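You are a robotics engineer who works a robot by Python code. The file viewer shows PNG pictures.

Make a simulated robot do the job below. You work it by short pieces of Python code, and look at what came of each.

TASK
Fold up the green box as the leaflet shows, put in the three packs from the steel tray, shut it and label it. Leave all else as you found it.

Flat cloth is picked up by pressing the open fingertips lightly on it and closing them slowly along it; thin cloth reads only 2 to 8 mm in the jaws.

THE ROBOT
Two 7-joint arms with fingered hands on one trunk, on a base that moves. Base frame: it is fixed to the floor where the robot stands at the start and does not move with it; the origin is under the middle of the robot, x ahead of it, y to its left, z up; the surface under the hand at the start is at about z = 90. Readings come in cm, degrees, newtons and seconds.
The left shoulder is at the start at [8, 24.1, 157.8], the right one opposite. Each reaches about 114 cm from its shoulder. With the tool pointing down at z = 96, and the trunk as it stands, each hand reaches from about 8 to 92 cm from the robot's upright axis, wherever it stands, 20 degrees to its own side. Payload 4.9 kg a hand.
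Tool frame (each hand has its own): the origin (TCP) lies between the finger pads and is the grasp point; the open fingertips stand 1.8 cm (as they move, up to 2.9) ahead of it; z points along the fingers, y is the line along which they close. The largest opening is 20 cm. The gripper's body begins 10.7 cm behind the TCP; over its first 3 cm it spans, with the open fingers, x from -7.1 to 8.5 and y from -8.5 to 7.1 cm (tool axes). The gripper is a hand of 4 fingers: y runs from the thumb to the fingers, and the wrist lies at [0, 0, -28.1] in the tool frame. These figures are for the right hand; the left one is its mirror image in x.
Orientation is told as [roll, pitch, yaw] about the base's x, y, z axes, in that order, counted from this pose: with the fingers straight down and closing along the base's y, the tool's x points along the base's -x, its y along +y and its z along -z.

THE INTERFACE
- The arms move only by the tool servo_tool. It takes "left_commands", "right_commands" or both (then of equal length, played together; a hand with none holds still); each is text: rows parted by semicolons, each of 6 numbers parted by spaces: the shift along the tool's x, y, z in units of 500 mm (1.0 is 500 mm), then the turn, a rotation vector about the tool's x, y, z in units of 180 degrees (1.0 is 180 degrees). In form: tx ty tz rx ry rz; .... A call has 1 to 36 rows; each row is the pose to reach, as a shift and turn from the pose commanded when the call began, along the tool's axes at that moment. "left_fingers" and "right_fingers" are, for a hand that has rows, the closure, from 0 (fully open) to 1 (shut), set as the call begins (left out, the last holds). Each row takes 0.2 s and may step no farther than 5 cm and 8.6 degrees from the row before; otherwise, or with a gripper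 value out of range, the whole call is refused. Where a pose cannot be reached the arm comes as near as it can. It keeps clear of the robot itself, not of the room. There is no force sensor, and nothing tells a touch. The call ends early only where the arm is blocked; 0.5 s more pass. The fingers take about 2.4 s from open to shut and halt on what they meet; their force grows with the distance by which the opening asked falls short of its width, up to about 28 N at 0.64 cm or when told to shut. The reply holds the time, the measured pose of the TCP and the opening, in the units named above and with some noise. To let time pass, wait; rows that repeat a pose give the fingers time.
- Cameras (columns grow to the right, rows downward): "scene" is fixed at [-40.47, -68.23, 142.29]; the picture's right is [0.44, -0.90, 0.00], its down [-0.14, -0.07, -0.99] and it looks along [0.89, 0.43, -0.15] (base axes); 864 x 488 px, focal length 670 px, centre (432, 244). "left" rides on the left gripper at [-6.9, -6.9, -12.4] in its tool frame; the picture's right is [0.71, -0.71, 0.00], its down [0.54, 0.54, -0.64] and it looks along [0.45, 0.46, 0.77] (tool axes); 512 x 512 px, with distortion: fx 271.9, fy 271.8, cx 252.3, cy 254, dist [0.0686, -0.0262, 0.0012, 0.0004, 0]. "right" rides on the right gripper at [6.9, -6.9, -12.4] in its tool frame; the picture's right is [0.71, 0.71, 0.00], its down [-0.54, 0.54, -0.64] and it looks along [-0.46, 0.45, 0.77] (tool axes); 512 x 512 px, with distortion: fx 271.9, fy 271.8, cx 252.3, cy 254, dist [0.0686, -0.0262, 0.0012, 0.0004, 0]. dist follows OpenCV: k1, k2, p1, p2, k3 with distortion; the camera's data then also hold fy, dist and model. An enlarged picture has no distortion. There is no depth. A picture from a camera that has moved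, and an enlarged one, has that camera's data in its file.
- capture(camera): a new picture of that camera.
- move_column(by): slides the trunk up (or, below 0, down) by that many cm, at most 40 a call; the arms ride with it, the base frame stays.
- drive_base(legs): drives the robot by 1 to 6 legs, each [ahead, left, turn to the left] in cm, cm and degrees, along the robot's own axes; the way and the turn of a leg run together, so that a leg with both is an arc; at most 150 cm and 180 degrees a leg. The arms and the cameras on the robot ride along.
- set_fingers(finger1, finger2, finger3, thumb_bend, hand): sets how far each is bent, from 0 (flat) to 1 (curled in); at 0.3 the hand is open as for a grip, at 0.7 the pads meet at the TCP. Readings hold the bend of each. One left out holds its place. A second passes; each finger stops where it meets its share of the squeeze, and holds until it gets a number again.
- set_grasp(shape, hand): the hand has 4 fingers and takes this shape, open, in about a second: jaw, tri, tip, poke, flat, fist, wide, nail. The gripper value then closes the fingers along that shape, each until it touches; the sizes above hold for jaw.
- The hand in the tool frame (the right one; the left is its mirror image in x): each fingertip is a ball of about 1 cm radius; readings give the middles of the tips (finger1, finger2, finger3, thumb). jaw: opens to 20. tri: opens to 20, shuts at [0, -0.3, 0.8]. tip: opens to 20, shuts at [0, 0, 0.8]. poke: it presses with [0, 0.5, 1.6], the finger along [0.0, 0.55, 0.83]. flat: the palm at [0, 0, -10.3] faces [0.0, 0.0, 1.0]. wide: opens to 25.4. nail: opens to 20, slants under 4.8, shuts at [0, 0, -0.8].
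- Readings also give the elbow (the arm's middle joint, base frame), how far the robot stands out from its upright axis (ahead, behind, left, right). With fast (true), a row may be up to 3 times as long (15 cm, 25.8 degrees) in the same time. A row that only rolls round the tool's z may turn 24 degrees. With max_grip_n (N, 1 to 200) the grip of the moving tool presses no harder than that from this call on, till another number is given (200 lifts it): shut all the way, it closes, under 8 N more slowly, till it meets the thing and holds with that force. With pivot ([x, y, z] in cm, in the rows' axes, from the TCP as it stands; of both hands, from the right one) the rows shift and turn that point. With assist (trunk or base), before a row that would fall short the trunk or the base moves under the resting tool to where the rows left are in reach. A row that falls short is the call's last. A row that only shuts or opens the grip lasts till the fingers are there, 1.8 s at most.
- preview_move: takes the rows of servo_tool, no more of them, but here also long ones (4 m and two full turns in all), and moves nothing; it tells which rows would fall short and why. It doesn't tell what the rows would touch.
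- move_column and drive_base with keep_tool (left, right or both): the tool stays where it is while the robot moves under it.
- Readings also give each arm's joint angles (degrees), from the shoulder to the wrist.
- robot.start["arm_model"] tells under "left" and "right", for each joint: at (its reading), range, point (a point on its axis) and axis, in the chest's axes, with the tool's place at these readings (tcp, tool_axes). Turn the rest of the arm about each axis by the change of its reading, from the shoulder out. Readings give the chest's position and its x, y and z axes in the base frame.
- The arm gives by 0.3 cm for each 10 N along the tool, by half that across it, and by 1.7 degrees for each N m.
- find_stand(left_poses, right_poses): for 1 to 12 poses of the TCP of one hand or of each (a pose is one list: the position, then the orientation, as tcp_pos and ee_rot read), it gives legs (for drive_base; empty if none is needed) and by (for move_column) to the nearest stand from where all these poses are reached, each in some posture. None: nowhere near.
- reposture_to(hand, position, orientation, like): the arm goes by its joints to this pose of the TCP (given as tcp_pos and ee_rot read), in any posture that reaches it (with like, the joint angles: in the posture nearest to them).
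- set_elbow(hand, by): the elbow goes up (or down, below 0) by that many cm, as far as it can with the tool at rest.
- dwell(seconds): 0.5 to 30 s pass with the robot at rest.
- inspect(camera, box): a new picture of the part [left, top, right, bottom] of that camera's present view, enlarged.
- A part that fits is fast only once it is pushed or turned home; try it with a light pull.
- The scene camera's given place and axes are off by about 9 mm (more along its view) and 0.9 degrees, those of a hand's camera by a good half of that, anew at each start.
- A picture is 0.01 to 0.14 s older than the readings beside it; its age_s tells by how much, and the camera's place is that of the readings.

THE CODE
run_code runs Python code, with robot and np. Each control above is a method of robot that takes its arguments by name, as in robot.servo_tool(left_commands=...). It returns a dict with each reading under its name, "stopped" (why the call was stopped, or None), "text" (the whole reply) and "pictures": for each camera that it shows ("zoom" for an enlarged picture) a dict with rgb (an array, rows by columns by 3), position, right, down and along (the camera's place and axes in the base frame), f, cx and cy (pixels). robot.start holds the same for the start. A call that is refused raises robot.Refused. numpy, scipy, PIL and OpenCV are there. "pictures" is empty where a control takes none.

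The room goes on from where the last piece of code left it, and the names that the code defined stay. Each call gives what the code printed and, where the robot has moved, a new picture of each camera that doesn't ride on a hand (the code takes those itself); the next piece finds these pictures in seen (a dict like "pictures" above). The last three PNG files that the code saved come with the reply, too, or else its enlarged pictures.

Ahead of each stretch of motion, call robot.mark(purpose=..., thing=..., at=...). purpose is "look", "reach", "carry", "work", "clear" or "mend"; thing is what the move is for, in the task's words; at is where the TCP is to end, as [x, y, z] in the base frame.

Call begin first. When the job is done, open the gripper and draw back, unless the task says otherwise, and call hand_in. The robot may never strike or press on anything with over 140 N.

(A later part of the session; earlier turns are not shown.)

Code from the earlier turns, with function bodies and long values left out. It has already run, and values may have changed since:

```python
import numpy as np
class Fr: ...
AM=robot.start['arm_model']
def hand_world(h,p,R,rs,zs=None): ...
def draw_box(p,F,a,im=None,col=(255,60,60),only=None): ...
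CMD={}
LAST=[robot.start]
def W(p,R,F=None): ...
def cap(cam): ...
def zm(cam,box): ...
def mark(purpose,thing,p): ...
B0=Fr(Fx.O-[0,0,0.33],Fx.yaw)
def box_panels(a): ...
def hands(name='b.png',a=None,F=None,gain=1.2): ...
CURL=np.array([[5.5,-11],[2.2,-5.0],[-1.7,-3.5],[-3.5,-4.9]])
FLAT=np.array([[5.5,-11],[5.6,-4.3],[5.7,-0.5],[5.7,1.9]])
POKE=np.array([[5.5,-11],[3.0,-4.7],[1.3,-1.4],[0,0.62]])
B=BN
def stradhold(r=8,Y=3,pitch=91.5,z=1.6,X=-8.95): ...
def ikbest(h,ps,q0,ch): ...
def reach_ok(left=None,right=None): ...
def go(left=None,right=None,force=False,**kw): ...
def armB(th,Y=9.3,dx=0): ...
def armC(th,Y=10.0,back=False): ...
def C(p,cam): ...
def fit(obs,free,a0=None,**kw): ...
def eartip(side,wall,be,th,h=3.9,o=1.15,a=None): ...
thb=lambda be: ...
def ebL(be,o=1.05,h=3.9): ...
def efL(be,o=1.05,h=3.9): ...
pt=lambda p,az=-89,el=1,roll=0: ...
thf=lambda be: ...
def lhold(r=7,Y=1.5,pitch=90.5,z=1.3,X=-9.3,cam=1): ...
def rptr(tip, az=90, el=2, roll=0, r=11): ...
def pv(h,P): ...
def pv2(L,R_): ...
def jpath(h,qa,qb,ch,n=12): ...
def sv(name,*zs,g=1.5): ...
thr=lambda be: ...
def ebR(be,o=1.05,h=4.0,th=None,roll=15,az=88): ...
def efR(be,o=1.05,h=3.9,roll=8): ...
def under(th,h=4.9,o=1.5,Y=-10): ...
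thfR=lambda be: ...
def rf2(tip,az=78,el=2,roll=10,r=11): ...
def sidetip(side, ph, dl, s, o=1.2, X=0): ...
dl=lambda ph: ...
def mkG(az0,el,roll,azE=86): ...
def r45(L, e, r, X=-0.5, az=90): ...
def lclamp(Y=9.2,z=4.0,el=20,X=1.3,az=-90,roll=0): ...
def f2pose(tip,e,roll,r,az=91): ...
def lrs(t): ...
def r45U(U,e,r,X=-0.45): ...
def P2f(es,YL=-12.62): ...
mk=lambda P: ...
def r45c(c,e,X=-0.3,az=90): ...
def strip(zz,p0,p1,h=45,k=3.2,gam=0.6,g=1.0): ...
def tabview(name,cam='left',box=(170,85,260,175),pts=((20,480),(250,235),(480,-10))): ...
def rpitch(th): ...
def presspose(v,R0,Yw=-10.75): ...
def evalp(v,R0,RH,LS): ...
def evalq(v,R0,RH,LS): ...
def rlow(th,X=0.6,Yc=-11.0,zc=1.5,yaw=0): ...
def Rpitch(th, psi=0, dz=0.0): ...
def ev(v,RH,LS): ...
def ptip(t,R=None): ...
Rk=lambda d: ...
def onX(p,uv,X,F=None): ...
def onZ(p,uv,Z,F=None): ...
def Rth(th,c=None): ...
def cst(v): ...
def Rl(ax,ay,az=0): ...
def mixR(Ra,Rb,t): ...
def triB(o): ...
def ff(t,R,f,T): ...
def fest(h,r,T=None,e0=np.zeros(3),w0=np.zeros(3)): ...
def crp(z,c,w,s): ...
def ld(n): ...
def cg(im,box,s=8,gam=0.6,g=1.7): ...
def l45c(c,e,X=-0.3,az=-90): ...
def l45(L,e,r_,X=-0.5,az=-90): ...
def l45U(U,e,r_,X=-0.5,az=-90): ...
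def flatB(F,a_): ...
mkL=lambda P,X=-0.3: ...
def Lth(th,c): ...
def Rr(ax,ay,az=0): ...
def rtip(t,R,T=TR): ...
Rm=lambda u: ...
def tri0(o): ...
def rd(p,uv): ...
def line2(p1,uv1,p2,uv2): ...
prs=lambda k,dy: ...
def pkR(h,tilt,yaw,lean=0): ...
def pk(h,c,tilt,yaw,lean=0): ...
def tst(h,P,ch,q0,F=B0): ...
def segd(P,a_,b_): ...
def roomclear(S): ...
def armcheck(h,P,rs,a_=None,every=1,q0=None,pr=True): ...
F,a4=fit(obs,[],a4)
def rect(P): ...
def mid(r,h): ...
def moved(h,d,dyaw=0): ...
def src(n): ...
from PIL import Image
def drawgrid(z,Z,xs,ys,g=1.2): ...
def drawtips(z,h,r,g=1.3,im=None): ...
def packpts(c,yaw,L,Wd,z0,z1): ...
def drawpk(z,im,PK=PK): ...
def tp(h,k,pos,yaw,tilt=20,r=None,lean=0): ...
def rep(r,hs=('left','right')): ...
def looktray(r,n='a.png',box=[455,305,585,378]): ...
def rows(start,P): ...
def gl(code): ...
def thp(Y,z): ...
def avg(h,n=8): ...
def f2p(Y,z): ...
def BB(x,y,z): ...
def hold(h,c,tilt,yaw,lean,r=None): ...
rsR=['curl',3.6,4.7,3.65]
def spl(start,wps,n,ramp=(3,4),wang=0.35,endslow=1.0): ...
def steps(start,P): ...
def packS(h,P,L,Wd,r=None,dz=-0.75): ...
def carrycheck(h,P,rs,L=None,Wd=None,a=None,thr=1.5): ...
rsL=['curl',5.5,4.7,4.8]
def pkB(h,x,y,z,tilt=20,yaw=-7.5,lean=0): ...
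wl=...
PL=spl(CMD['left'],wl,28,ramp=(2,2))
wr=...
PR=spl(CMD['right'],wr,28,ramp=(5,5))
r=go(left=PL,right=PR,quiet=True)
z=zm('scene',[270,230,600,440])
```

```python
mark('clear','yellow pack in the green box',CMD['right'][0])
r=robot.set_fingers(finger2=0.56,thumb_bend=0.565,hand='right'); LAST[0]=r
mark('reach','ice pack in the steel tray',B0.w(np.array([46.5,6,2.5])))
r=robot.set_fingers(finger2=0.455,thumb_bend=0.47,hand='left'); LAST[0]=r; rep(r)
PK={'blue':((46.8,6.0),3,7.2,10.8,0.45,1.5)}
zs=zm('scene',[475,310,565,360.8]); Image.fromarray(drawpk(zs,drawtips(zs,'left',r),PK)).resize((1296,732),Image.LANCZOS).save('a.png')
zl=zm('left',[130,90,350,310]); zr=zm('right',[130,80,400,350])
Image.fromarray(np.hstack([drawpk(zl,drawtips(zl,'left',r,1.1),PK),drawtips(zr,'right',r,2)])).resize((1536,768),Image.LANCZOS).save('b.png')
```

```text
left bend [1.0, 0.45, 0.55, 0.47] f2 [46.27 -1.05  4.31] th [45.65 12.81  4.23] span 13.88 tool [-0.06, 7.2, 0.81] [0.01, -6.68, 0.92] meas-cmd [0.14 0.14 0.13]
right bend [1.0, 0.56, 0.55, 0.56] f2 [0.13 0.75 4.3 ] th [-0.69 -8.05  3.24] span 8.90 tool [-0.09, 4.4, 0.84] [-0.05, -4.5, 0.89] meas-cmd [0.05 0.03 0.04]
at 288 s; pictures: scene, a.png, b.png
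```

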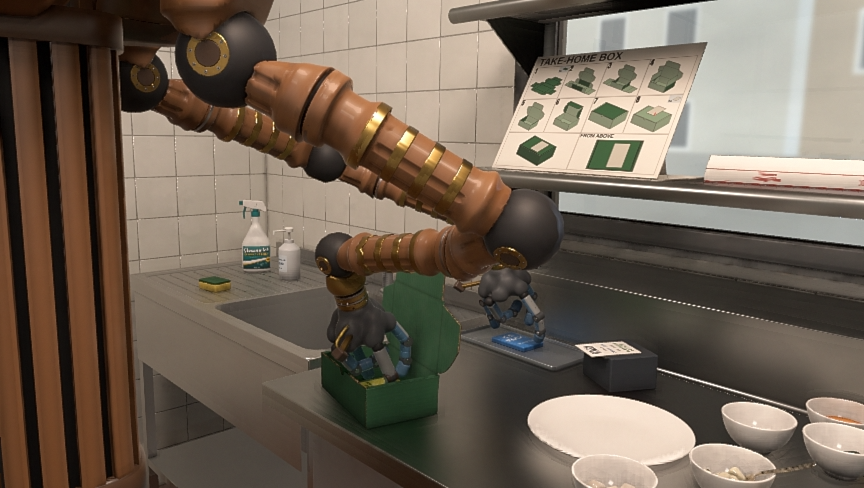

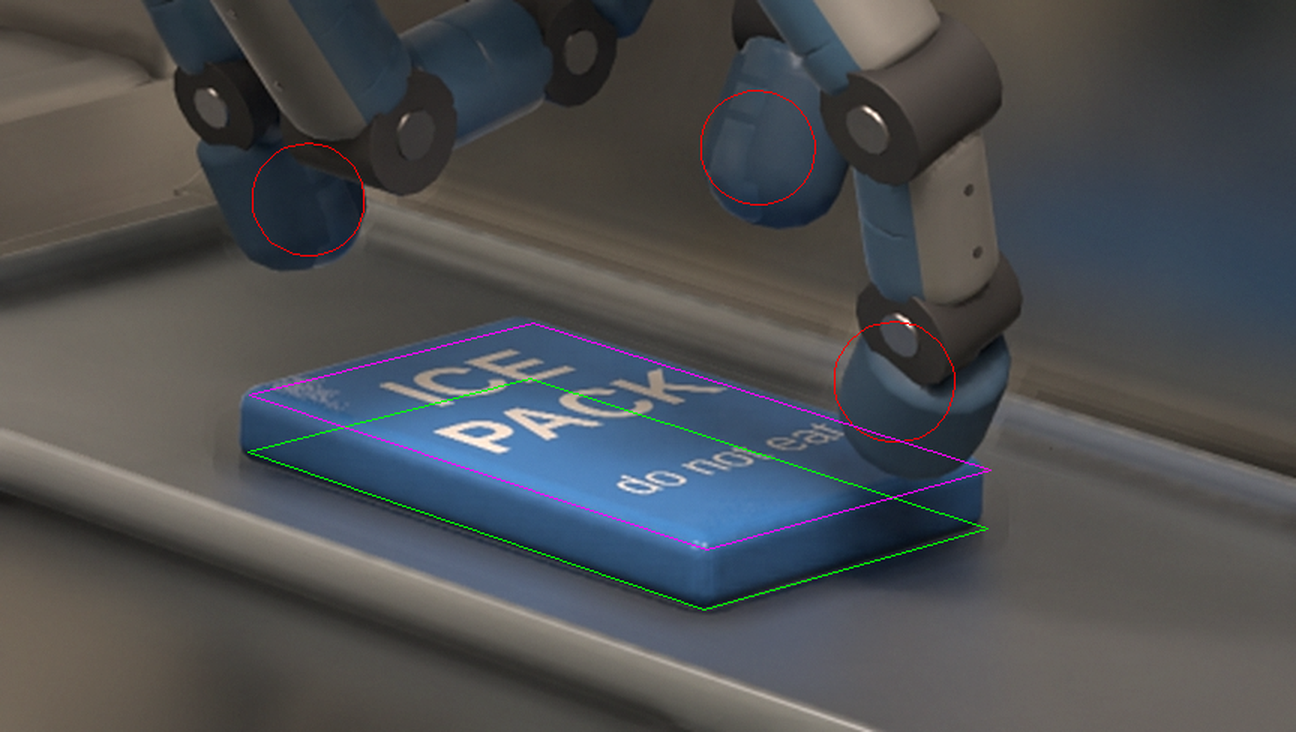

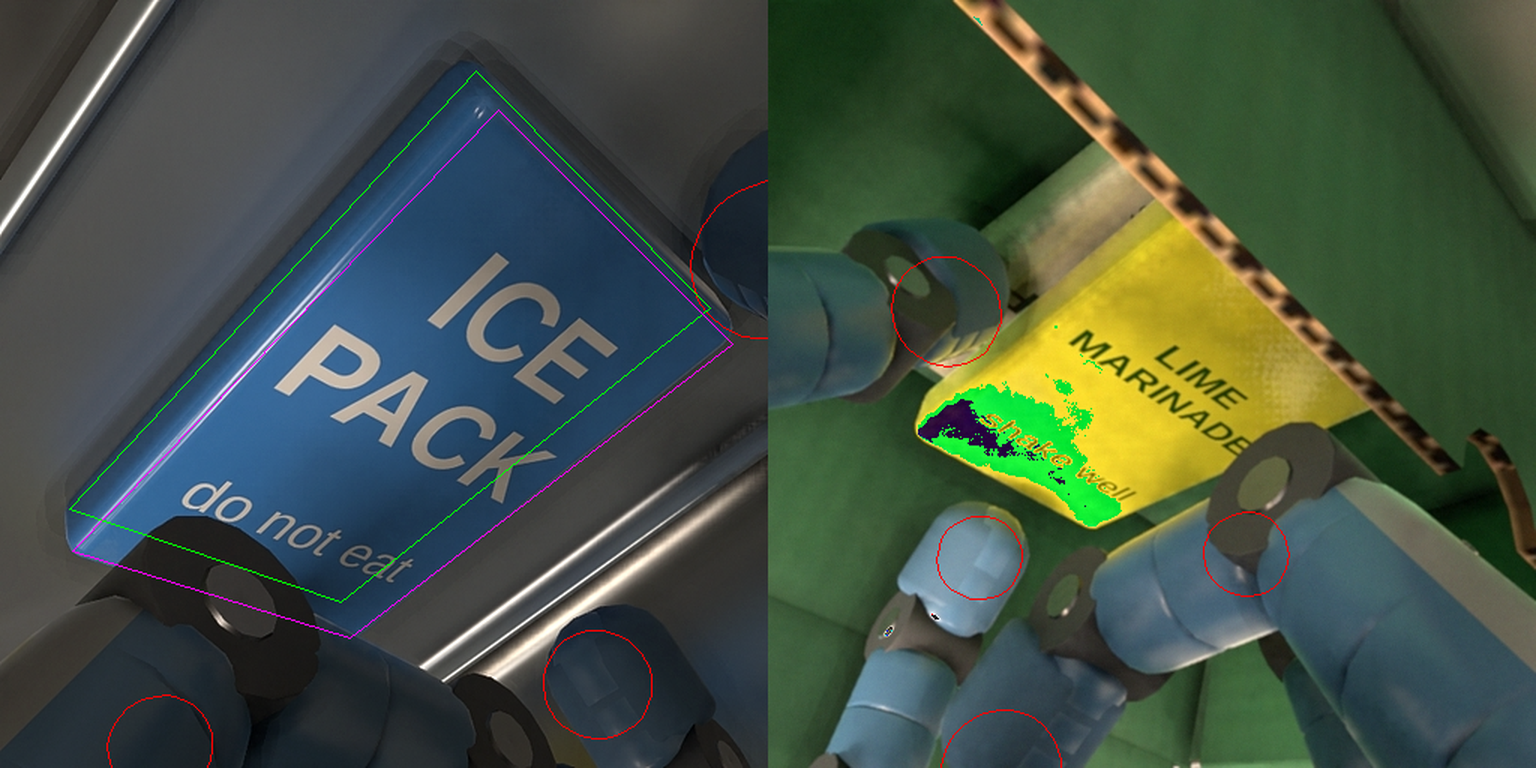

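```python
r=LAST[0]
def thp(z,dx=0): return tp('left',3,[46.2+dx,12.78,z],3)
PL=[thp(3.6,-0.4),thp(2.8,-0.15),thp(2.1),thp(1.7),thp(1.55)]
mark('reach','ice pack in the steel tray',PL[-1][0])
r=go(left=PL,quiet=True,max_grip_n=14); rep(r,['left'])
looktray(r,box=[475,318,565,368.8])
```

```text
left bend [1.0, 0.45, 0.55, 0.47] f2 [47.01 -1.28  1.93] th [46.32 12.61  1.95] span 13.90 tool [-0.06, 7.2, 0.81] [-0.04, -6.7, 0.75] meas-cmd [ 0.16 -0.19  0.38]
at 289 s; pictures: scene, a.png
```

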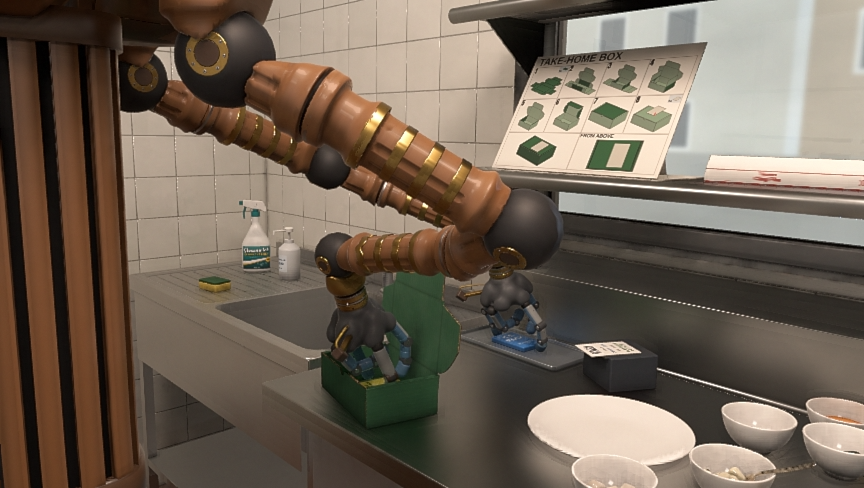

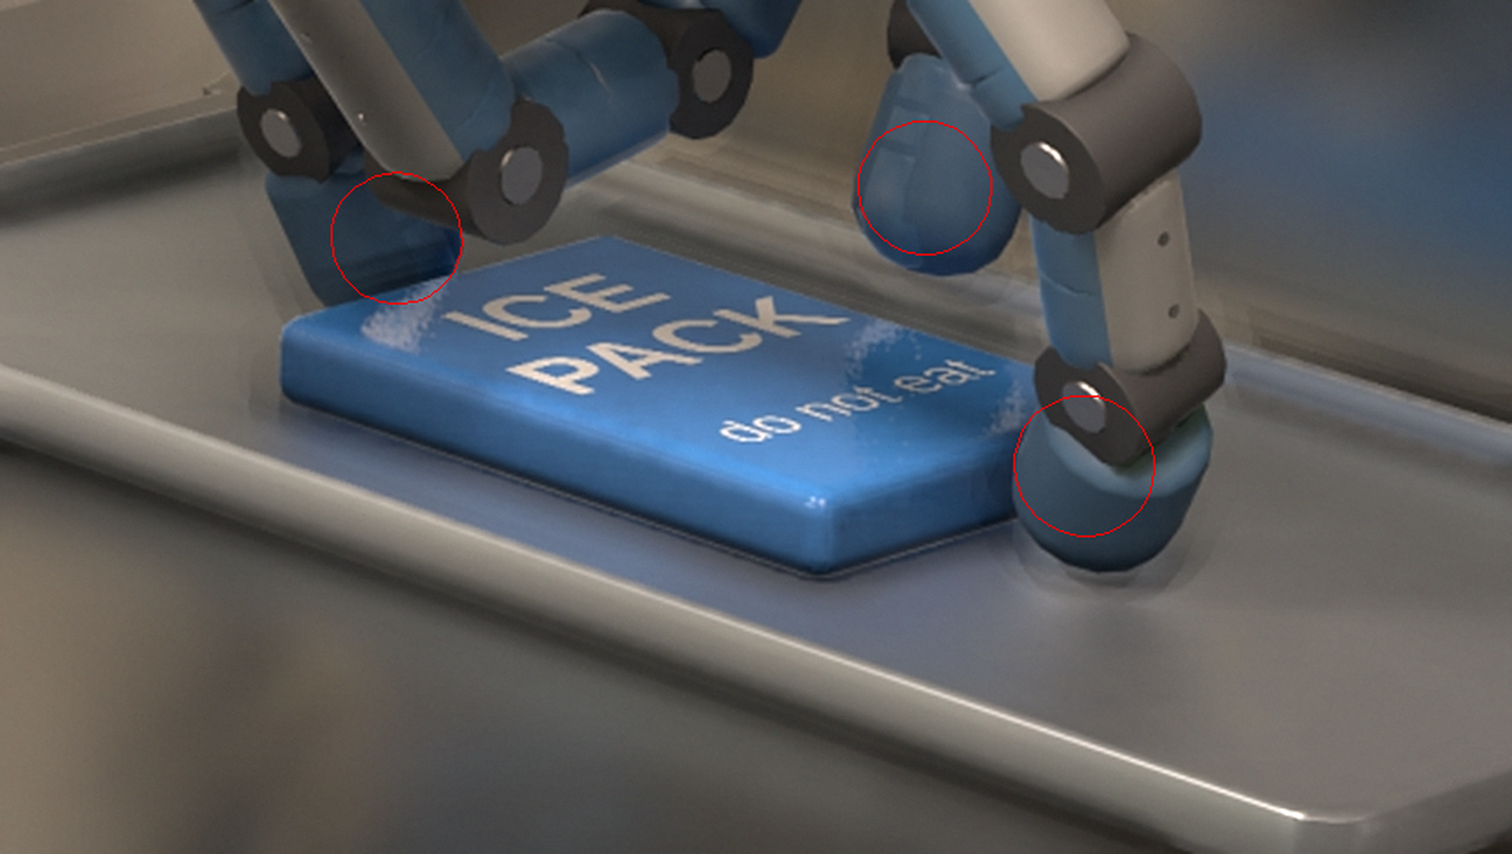

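```python
r=go(left=[thp(1.72)],quiet=True); rep(r,['left'])
r=robot.set_fingers(finger2=0.53,thumb_bend=0.487,hand='left'); LAST[0]=r; rep(r,['left'])
looktray(r,box=[475,318,565,368.8])
```

```text
left bend [1.0, 0.45, 0.55, 0.47] f2 [47.28 -1.11  2.06] th [46.5  12.86  2.09] span 13.99 tool [0.02, 7.29, 0.9] [-0.04, -6.7, 0.75] meas-cmd [0.32 0.08 0.37]
left bend [1.0, 0.5, 0.55, 0.47] f2 [46.94  0.16  1.98] th [46.31 12.91  1.91] span 12.77 tool [-0.03, 6.07, 0.66] [-0.04, -6.7, 0.75] meas-cmd [0.16 0.14 0.14]
at 291 s; pictures: scene, a.png
```

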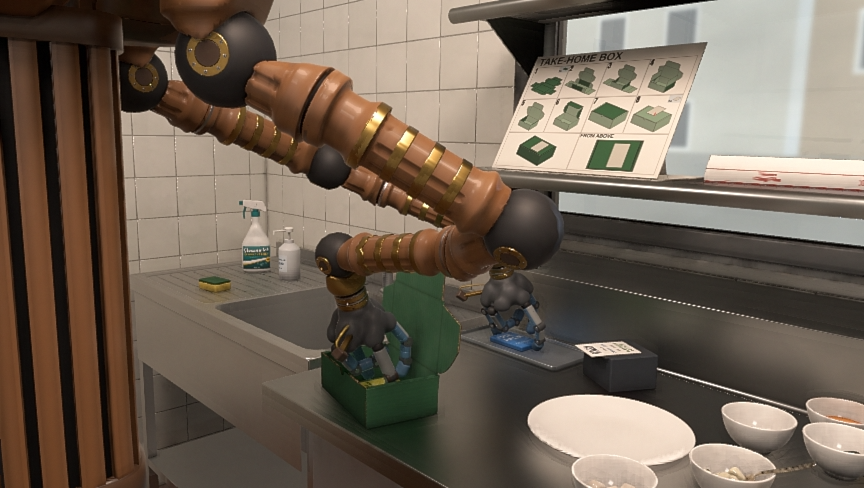

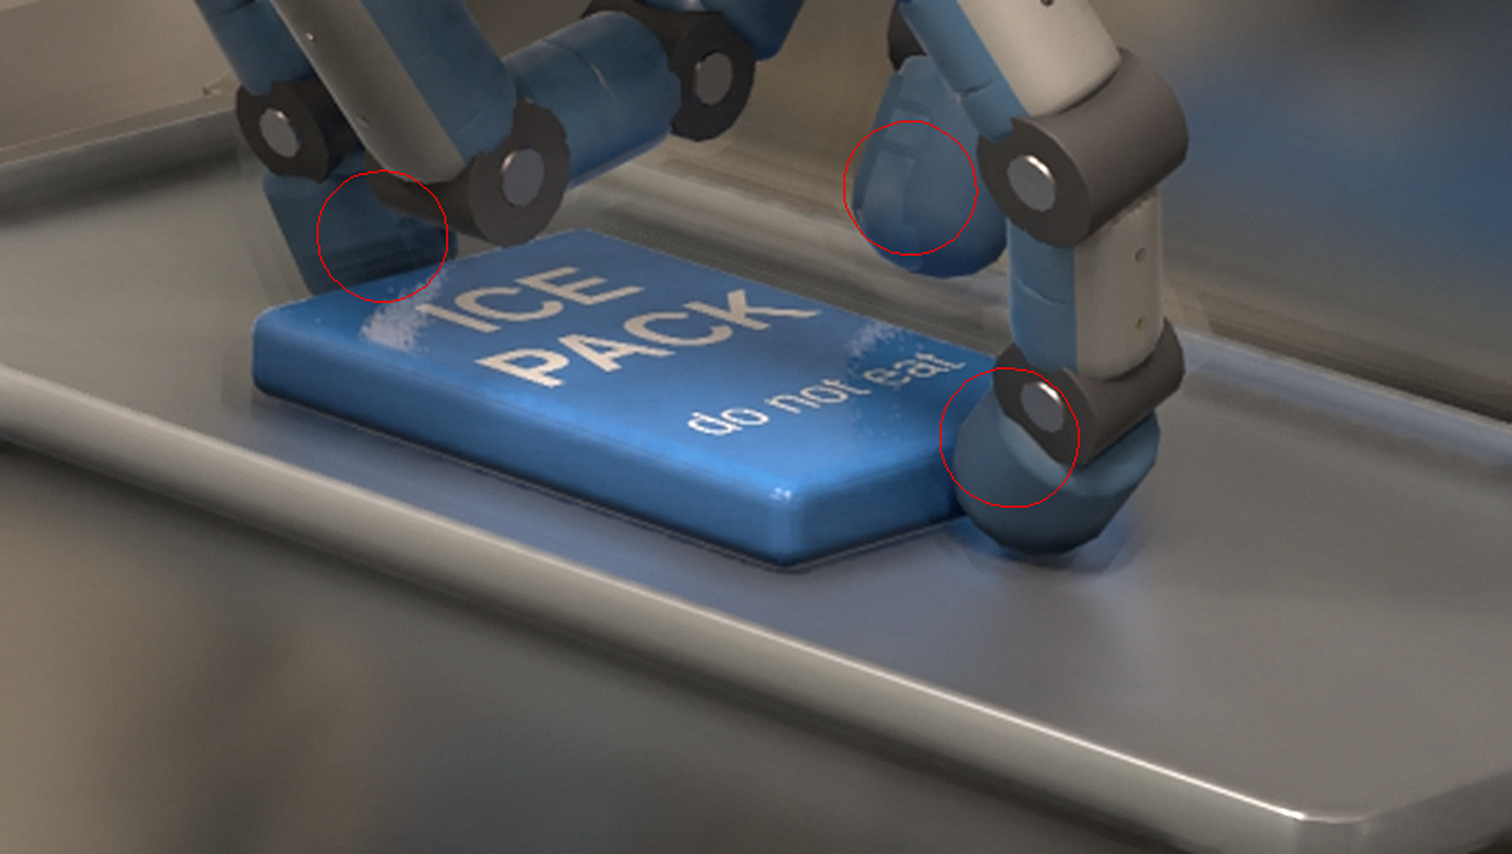

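```python
r=robot.dwell(seconds=0.5); LAST[0]=r; rep(r,['left'])
looktray(r,box=[475,318,565,368.8])
```

```text
left bend [1.0, 0.5, 0.55, 0.49] f2 [46.84  0.12  2.05] th [46.36 12.62  1.8 ] span 12.51 tool [-0.03, 6.07, 0.66] [0.03, -6.44, 0.94] meas-cmd [0.05 0.09 0.2 ]
at 292 s; pictures: scene, a.png
```

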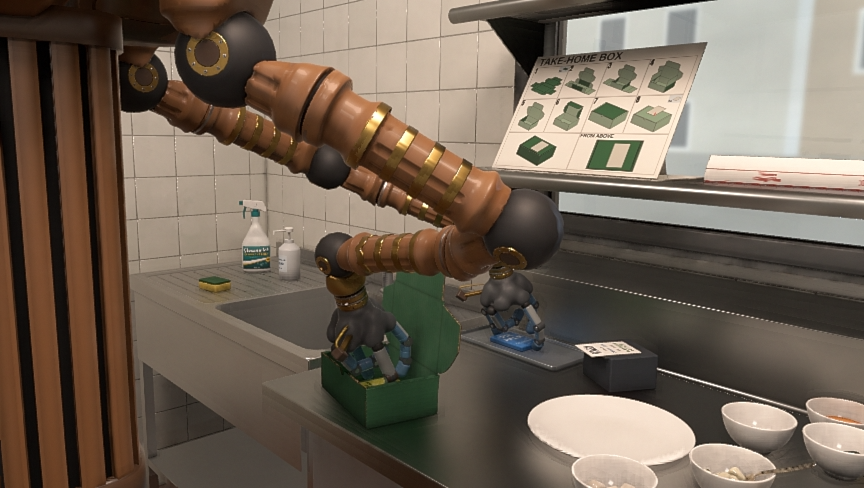

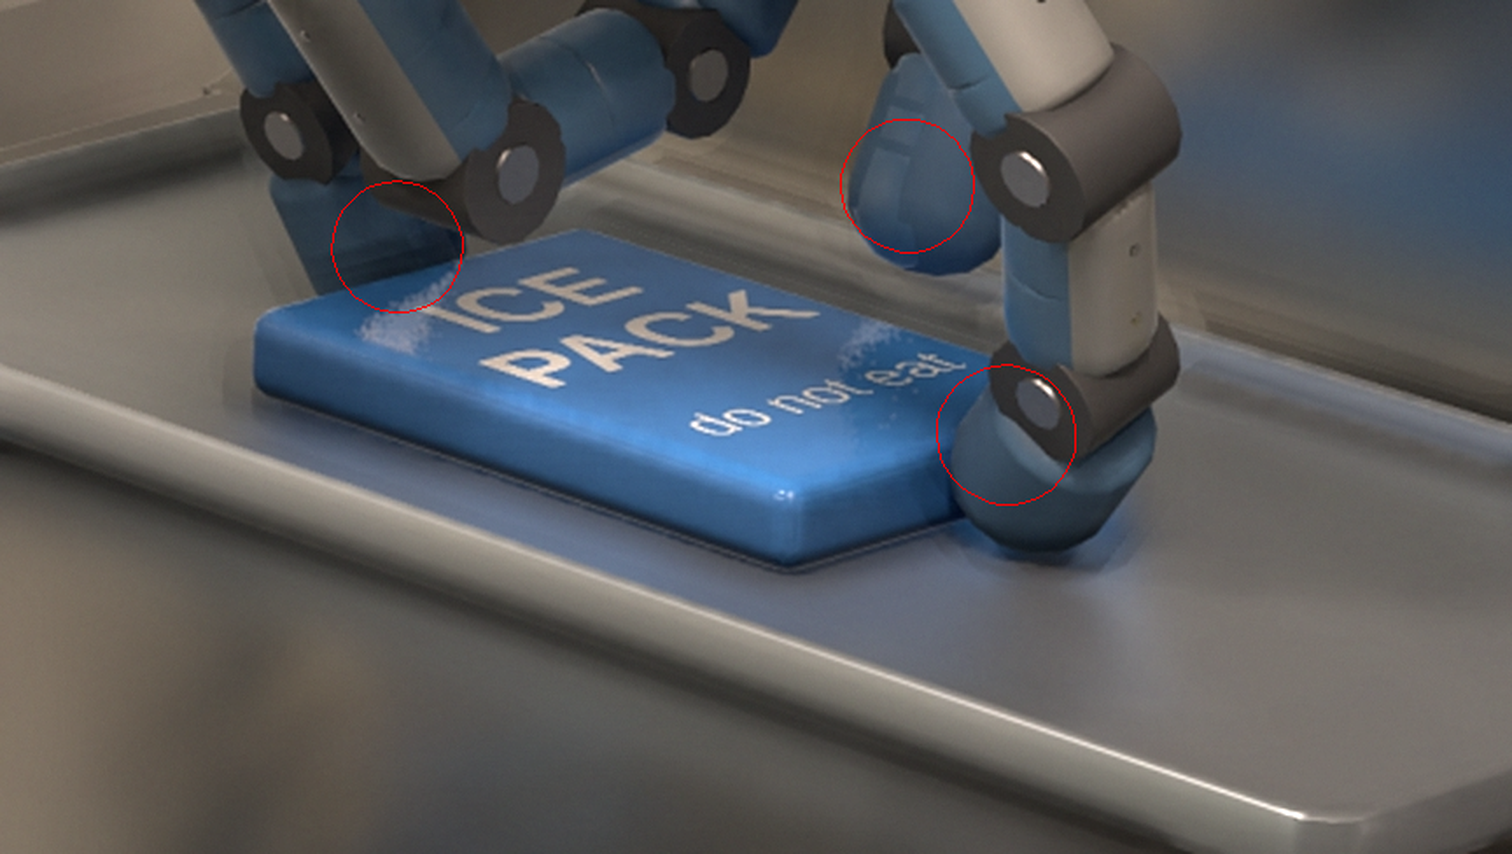

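```python
PL=[moved('left',np.array([-0.1*k,0,0.4*k])) for k in (1,2,3,4.2,5.6,7)]
mark('carry','ice pack',PL[-1][0])
r=go(left=PL,quiet=True); rep(r,['left'])
looktray(r,box=[470,308,570,364.5]); sv('b.png',zm('left',[100,80,400,380]),g=1.2)
```

```text
left bend [1.0, 0.5, 0.55, 0.48] f2 [46.26  0.24  4.56] th [45.58 12.8   4.45] span 12.58 tool [0.03, 6.01, 0.76] [-0.02, -6.57, 0.86] meas-cmd [ 0.07  0.15 -0.01]
at 293 s; pictures: scene, a.png, b.png
```

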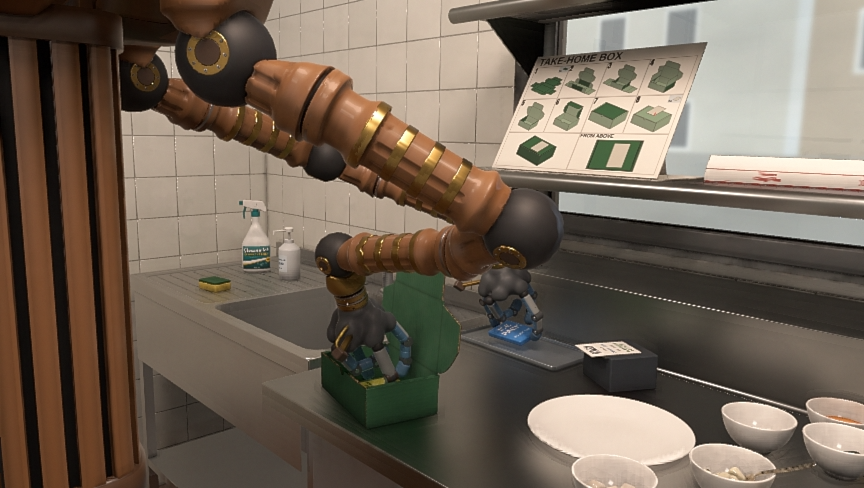

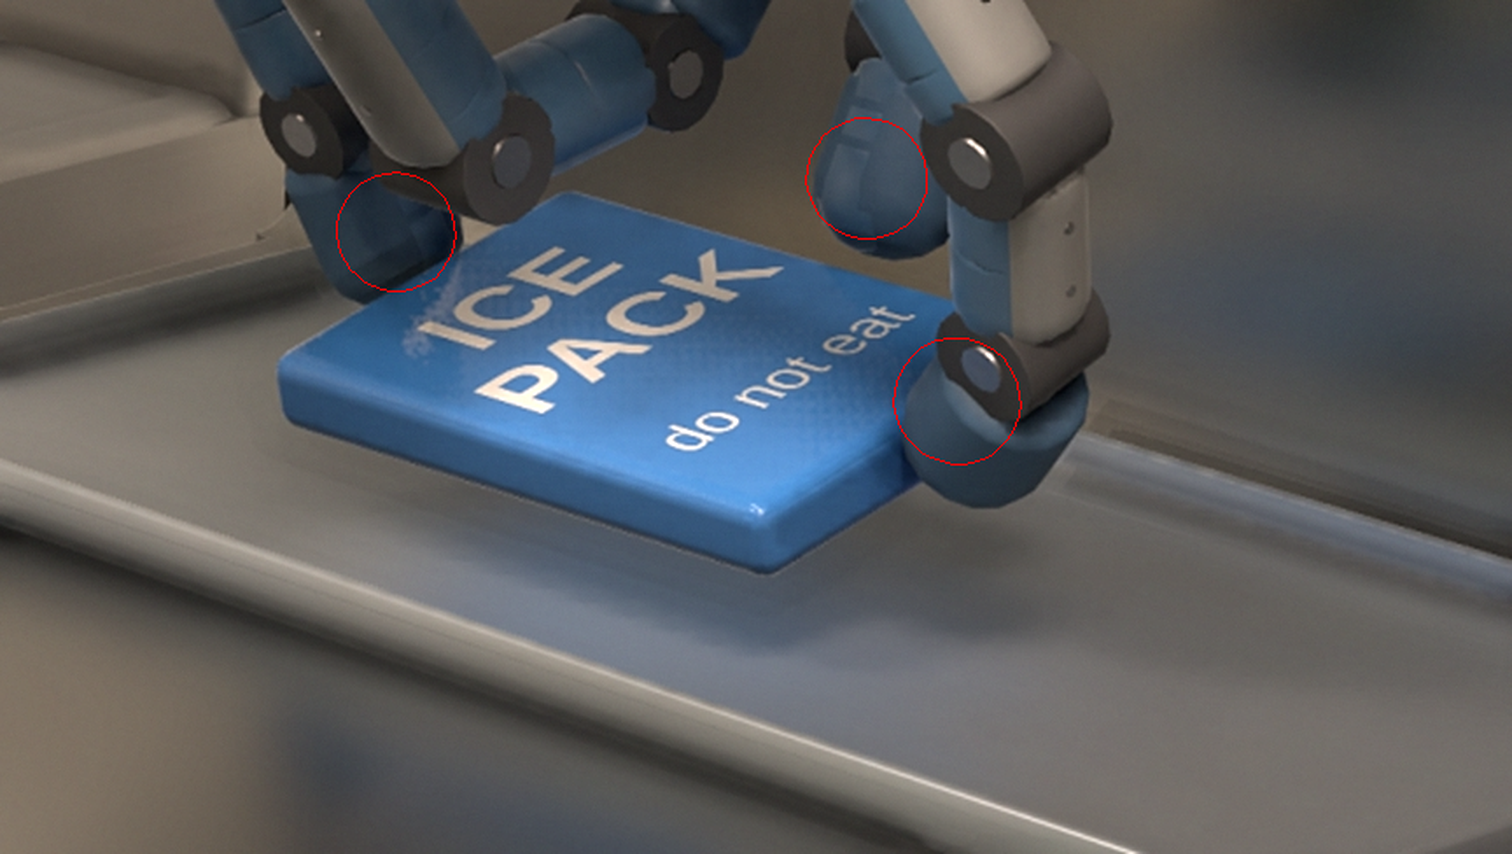

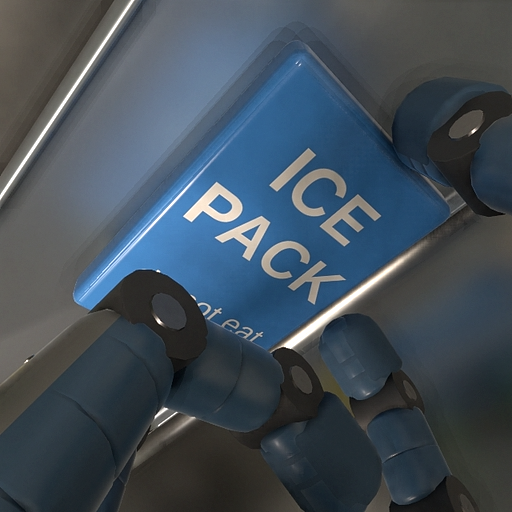

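```python
zb0=zm('left',[100,80,400,380])
pan=box_panels(a4); print(a4)
for k,v in pan.items():
    if k in('lid','tuck','dL','dR','back','front','iL'):
        try: print(k,np.round(v,2).tolist())
        except Exception as e: print(k,type(v),[np.round(x,2).tolist() for x in v])
for j in AM['right']['joints'] if isinstance(AM['right'],dict) and 'joints' in AM['right'] else []: print(j['range'])
print(type(AM['right']), list(AM['right'].keys()) if isinstance(AM['right'],dict) else '')
print(FLAT,CURL,POKE)
print(hand_world('right',np.zeros(3),np.eye(3),[11,11,11,11]).round(1).tolist())
```

```text
{'f': 90, 'b': np.float64(84.25412992567104), 'l': 0, 'ebL': 88, 'efL': np.float64(87.14813057238266), 'ebR': 90, 'efR': 90, 'oR': 90, 'sR': 88, 'iR': 92, 'dR': 0, 'oL': 90, 'sL': 88, 'iL': 92}
front [[-7.22, -11.01, 0.17], [-7.22, 11.01, 0.17], [-7.22, 11.01, 7.44], [-7.22, -11.01, 7.44]]
back [[7.22, -11.01, 0.17], [7.22, 11.01, 0.17], [7.95, 11.01, 7.41], [7.95, -11.01, 7.41]]
lid [[7.95, -10.15, 7.41], [7.95, 10.15, 7.41], [9.34, 10.15, 21.22], [9.34, -10.15, 21.22]]
tuck [[9.34, -9.75, 21.22], [9.34, 9.75, 21.22], [9.79, 9.75, 25.75], [9.94, 9.09, 27.15], [10.0, 7.68, 27.81], [10.0, -7.68, 27.81], [9.94, -9.09, 27.15], [9.79, -9.75, 25.75]]
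dL [[7.97, 10.15, 7.61], [8.05, 12.32, 8.36], [8.25, 14.54, 10.37], [8.55, 16.56, 13.39], [9.05, 16.56, 18.31], [9.27, 10.15, 20.52]]
iL [[-6.87, 10.61, 7.57], [6.87, 10.61, 7.57], [6.56, 10.61, 0.4], [-6.56, 10.61, 0.4]]
dR [[7.97, -10.15, 7.61], [8.05, -12.32, 8.36], [8.25, -14.54, 10.37], [8.55, -16.56, 13.39], [9.05, -16.56, 18.31], [9.27, -10.15, 20.52]]
<class 'dict'> ['at', 'range', 'point', 'axis', 'slides', 'tcp', 'tool_axes']
[[  5.5 -11. ]
 [  5.6  -4.3]
 [  5.7  -0.5]
 [  5.7   1.9]] [[  5.5 -11. ]
 [  2.2  -5. ]
 [ -1.7  -3.5]
 [ -3.5  -4.9]] [[  5.5  -11.  ]
 [  3.    -4.7 ]
 [  1.3   -1.4 ]
 [  0.     0.62]]
[[5.5, 0.0, -11.0, 1.4], [6.2, 0.0, -10.1, 1.4], [6.9, 0.0, -9.2, 1.4], [7.6, 0.0, -8.3, 1.4], [8.3, 0.0, -7.4, 1.4], [9.0, 0.0, -6.5, 1.4], [9.7, 0.0, -5.6, 1.3], [10.0, 0.0, -4.7, 1.3], [10.2, 0.0, -3.7, 1.3], [10.5, 0.0, -2.7, 1.3], [10.8, 0.0, -1.7, 1.2], [10.9, 0.0, -0.9, 1.2], [10.9, 0.0, -0.0, 1.2], [11.0, 0.0, 0.8, 1.2], [4.2, 0.0, -13.6, 2.9], [0.0, 5.5, -11.0, 1.4], [0.0, 6.2, -10.1, 1.4], [0.0, 6.9, -9.2, 1.4], [0.0, 7.6, -8.3, 1.4], [0.0, 8.3, -7.4, 1.4], [0.0, 9.0, -6.5, 1.4], [0.0, 9.7, -5.6, 1.3], [0.0, 10.0, -4.7, 1.3], [0.0, 10.2, -3.7, 1.3], [0.0, 10.5, -2.7, 1.3], [0.0, 10.8, -1.7, 1.2], [0.0, 10.9, -0.9, 1.2], [0.0, 10.9, -0.0, 1.2], [0.0, 11.0, 0.8, 1.2], [0.0, 4.2, -13.6, 2.9], [-5.5, 0.0, -11.0, 1.4], [-6.2, 0.0, -10.1, 1.4], [-6.9, 0.0, -9.2, 1.4], [-7.6, 0.0, -8.3, 1.4], [-8.3, 0.0, -7.4, 1.4], [-9.0, 0.0, -6.5, 1.4], [-9.7, 0.0, -5.6, 1.3], [-10.0, 0.0, -4.7, 1.3], [-10.2, 0.0, -3.7, 1.3], [-10.5, 0.0, -2.7, 1.3], [-10.8, 0.0, -1.7, 1.2], [-10.9, 0.0, -0.9, 1.2], [-10.9, 0.0, -0.0, 1.2], [-11.0, 0.0, 0.8, 1.2], [-4.2, 0.0, -13.6, 2.9], [0.0, -5.5, -11.0, 1.4], [0.0, -6.2, -10.1, 1.4], [0.0, -6.9, -9.2, 1.4], [0.0, -7.6, -8.3,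 1.4], [0.0, -8.3, -7.4, 1.4], [0.0, -9.0, -6.5, 1.4], [0.0, -9.7, -5.6, 1.3], [0.0, -10.0, -4.7, 1.3], [0.0, -10.2, -3.7, 1.3], [0.0, -10.5, -2.7, 1.3], [0.0, -10.8, -1.7, 1.2], [0.0, -10.9, -0.9, 1.2], [0.0, -10.9, -0.0, 1.2], [0.0, -11.0, 0.8, 1.2], [0.0, -4.2, -13.6, 2.9], [0.0, 0.0, -14.8, 4.3], [0.0, 0.0, -19.0, 3.3], [0.0, 0.0, -22.0, 3.3], [0.0, 0.0, -25.0, 3.5], [0.0, 0.0, -28.1, 4.3], [7.3, -7.3, -13.2, 1.8], [5.5, -5.5, -14.5, 1.5]]
at 293 s; pictures: 1048_zoom.png
```

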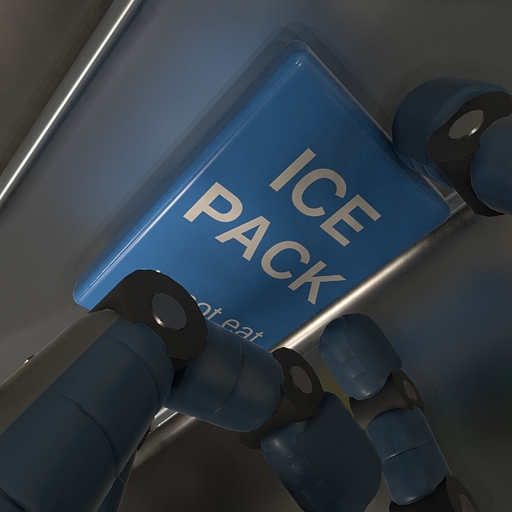

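```python
print(AM['right']['range'],AM['left']['range'])
def f2B(h,pos,tilt=5,lean=20,yaw=0,T=np.array([0,11,0.8])):
    R=pkR(h,tilt,yaw,lean if h=='right' else -lean); return W(np.array(pos,float)-R@T,R)
rsR=['curl',4.5,4.7,4.5]
wr=[pkB('right',0,-0.2,6.6,lean=7),pkB('right',-0.4,-1.4,9.8,19,lean=7),pkB('right',-0.4,-9,10.9,16,lean=8),pkB('right',0.1,-19,11.2,14,lean=10),pkB('right',2.8,-27.5,15,10,lean=15),f2B('right',[9.6,-19.8,17.6])]
PR=spl(CMD['right'],wr,17,ramp=(2,2))
print(steps(CMD['right'],PR)); carrycheck('right',PR,rsR); print(pv('right',PR))
q=armcheck('right',PR,rsR,a4,every=4)
```

```text
[[-107.0, 107.0], [-66.0, 124.0], [-147.0, 147.0], [2.0, 147.0], [-164.0, 164.0], [-115.0, 115.0], [-172.0, 172.0]] [[-107.0, 107.0], [-66.0, 124.0], [-147.0, 147.0], [2.0, 147.0], [-164.0, 164.0], [-115.0, 115.0], [-172.0, 172.0]]
[3.1 2.5]
r 0 [-0.  -0.2  5.4] {'lid': 1.0, 'oR': 1.3, 'sR': 0.8, 'iR': 0.8} {} pack {}
r 1 [-0.3 -0.3  7.3] {'lid': 1.4} {} pack {}
r 6 [ -0.5 -11.9  11.4] {'dR': 1.4} {} pack {}
r 7 [ -0.4 -14.7  11.3] {'dR': 1.2} {} pack {}
r 8 [ -0.2 -17.3  11.5] {'dR': 1.5} {} pack {}
every row is in reach
r 0 [-1. -4.  5.] [  43.   66. -130.  132.   24.  -82.   22.] 0.0 el [ -5. -46.  41.] {} {'lid': 1.0, 'oR': 1.3, 'sR': 0.8, 'iR': 0.8}
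r 4 [-2. -9. 12.] [  50.   76. -129.  142.   31.  -79.   21.] 0.0 el [ -6. -52.  48.] {} {}
r 8 [ -3. -21.  12.] [  72.   82. -133.  144.   33.  -64.    4.] 0.0 el [-19. -62.  53.] {} {'dR': 1.5}
r 12 [ -2. -31.  16.] [  80.  102. -133.  139.   55.  -36.  -14.] 0.0 el [-25. -64.  69.] {} {}
r 16 [  5. -35.  15.] [  74.  105. -134.  123.   95.  -27.  -49.] 0.0 el [-21. -63.  71.] {} {}
at 293 s; pictures: scene
```

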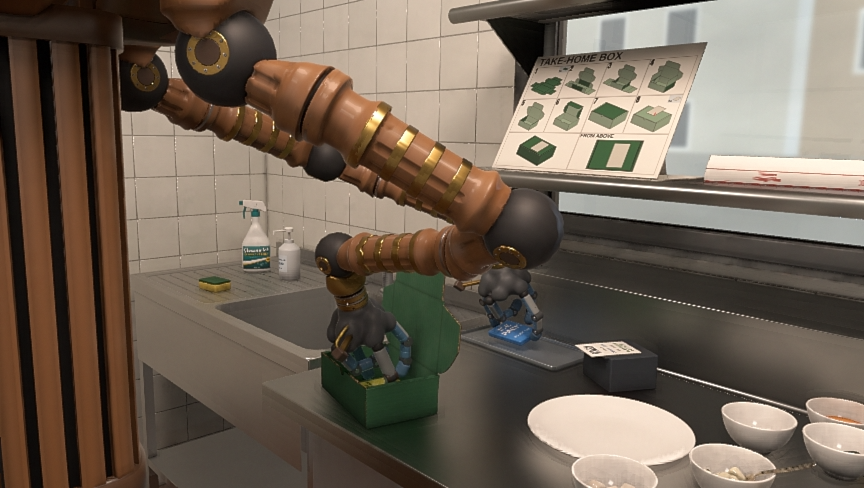

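```python
wr=[pkB('right',0,-0.2,6.6,lean=7),pkB('right',-0.4,-1.4,9.8,19,lean=7),pkB('right',-0.5,-9,10.9,16,lean=8),pkB('right',-0.1,-19,11.4,14,lean=9),pkB('right',2.8,-27.5,14,10,lean=10),f2B('right',[9.6,-19.8,17.6],5,10)]
PR=spl(CMD['right'],wr,17,ramp=(2,2))
print(steps(CMD['right'],PR)); carrycheck('right',PR,rsR)
mark('clear','yellow pack; right hand goes to the right dust flap',PR[-1][0])
r=go(right=PR,quiet=True); rep(r)
zb1=zm('left',[100,80,400,380]); sv('b.png',zb0,zb1,g=1.2)
z=zm('scene',[290,230,600,440]); sv('a.png',z)
```

```text
[3.1 1.7]
r 0 [-0.  -0.2  5.4] {'lid': 1.0, 'oR': 1.3, 'sR': 0.8, 'iR': 0.8} {} pack {}
r 1 [-0.3 -0.3  7.2] {'lid': 1.4} {} pack {}
r 7 [ -0.6 -14.5  11.6] {'dR': 1.4} {} pack {}
left bend [1.0, 0.5, 0.55, 0.48] f2 [46.25  0.21  4.54] th [45.6  12.77  4.43] span 12.58 tool [0.03, 6.01, 0.76] [-0.02, -6.57, 0.86] meas-cmd [ 0.08  0.12 -0.03]
right bend [1.0, 0.56, 0.55, 0.56] f2 [  5.73 -30.94  16.37] th [  4.67 -39.63  14.76] span 8.90 tool [-0.09, 4.4, 0.84] [-0.05, -4.5, 0.89] meas-cmd [ 0.15 -0.14 -0.07]
at 297 s; pictures: scene, b.png, a.png
```

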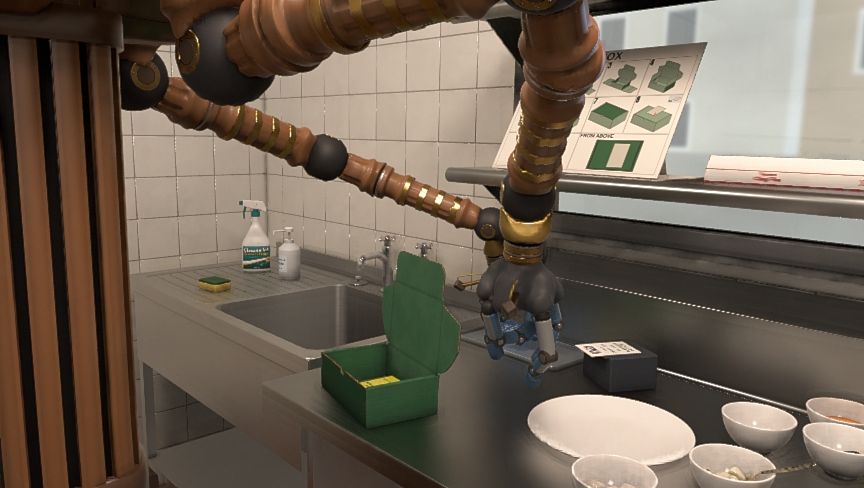

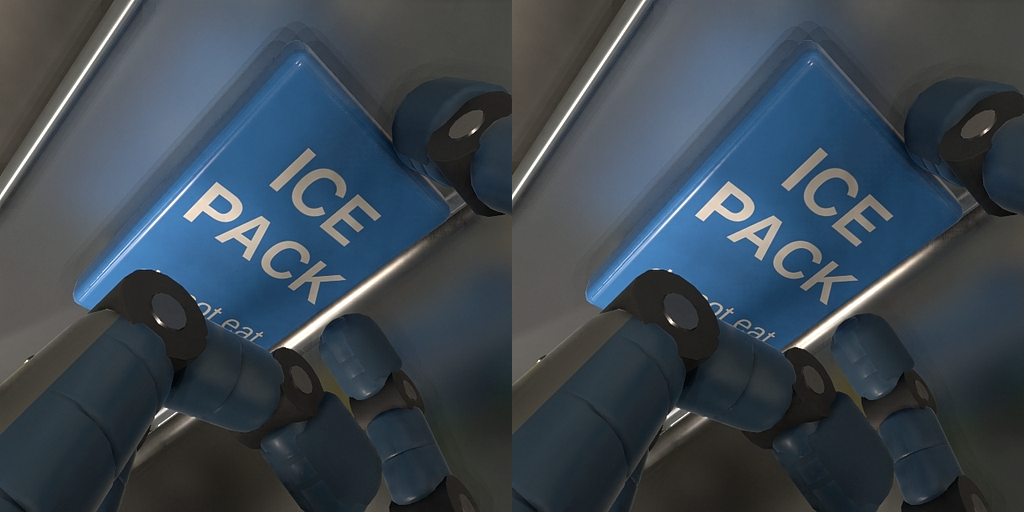

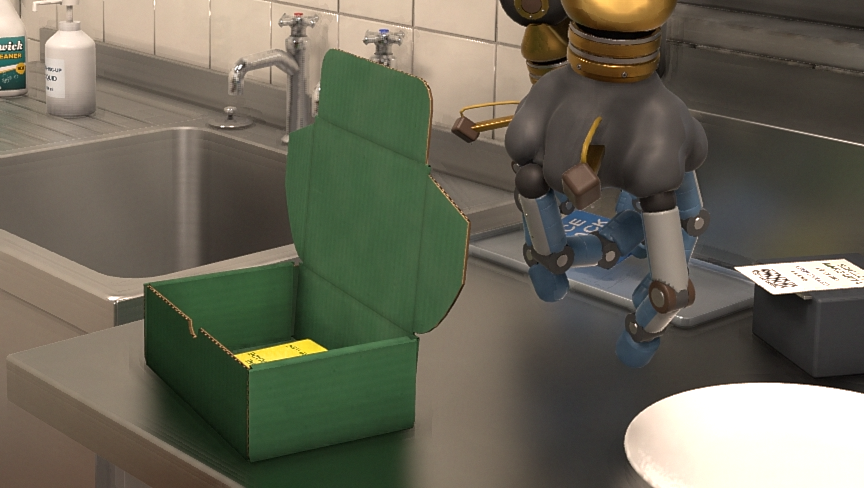

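```python
print(onZ(z,(328,349),2.9),onZ(z,(305,339),2.9))
rsL=['curl',6.0,4.7,6.6]
wl=[hold('left',[37,7.5,6.6],20,2,0),hold('left',[28,12,12.5],20,0,0),hold('left',BB(17,20,21.5),20,-3,0),hold('left',BB(8,21,24),20,-5,0),hold('left',BB(0.5,17.5,21.5),19,-7.5,0),hold('left',BB(-1,7,15.3),20,-7.5,0),hold('left',BB(-0.5,0.7,11.8),20,-7.5,0),hold('left',BB(0,0,8),20,-7.5,0),hold('left',BB(0.2,0,4.75),20,-7.5,0)]
PL=spl(CMD['left'],wl,34,ramp=(3,5))
print(steps(CMD['left'],PL)); carrycheck('left',PL,rsL,7.3,11); print(pv('left',PL))
print(min(np.linalg.norm(a[0]-CMD['right'][0]) for a in PL))
```

```text
[5.64 0.94 2.9 ] [4.93 4.03 2.9 ]
[2.9 0.8]
l 30 [-0.2 -0.3  8.1] {'lid': 1.4} {} pack {}
l 31 [-0.1 -0.3  6.8] {'lid': 1.2} {} pack {}
l 32 [-0.1 -0.3  5.9] {'lid': 1.1, 'sR': 1.4, 'iR': 1.4} {} pack {}
l 33 [-0.1 -0.3  5.5] {'lid': 1.0, 'sL': 1.4, 'iL': 1.4, 'sR': 1.2, 'iR': 1.2} {} pack {}
every row is in reach
32.8364621881556
at 297 s; pictures: scene
```

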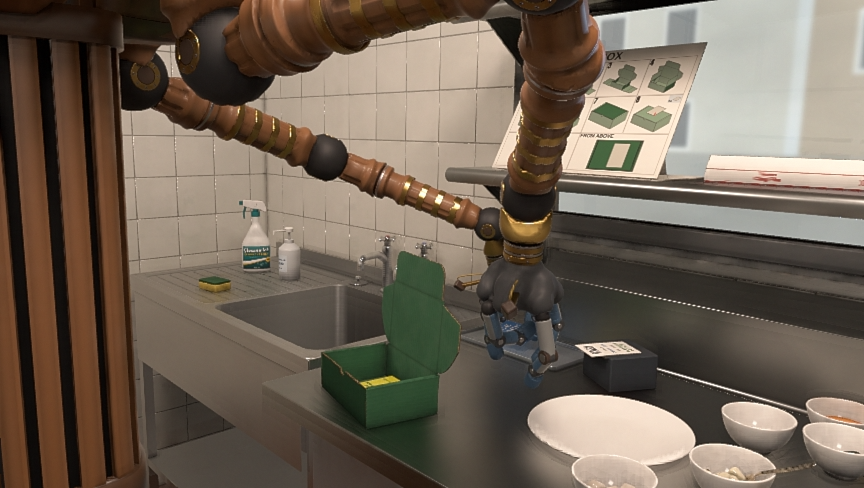

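```python
z=zm('scene',[315,340,445,413.4])
im=draw_box(z,B,a4,np.clip(z['rgb']*1.6,0,255).astype(np.uint8))
c=BB(0.3,0,0); im=drawpk(z,im,{'y':(c[:2],-7.5,10,5.65,1.6,2.9)})
Image.fromarray(im).resize((1512,854),Image.LANCZOS).save('a.png')
pr_=cap('right'); Image.fromarray(draw_box(pr_,B,a4,np.clip(pr_['rgb']*1.6,0,255).astype(np.uint8))).resize((1024,1024),Image.LANCZOS).save('b.png')
```

```text
at 297 s; pictures: a.png, b.png
```

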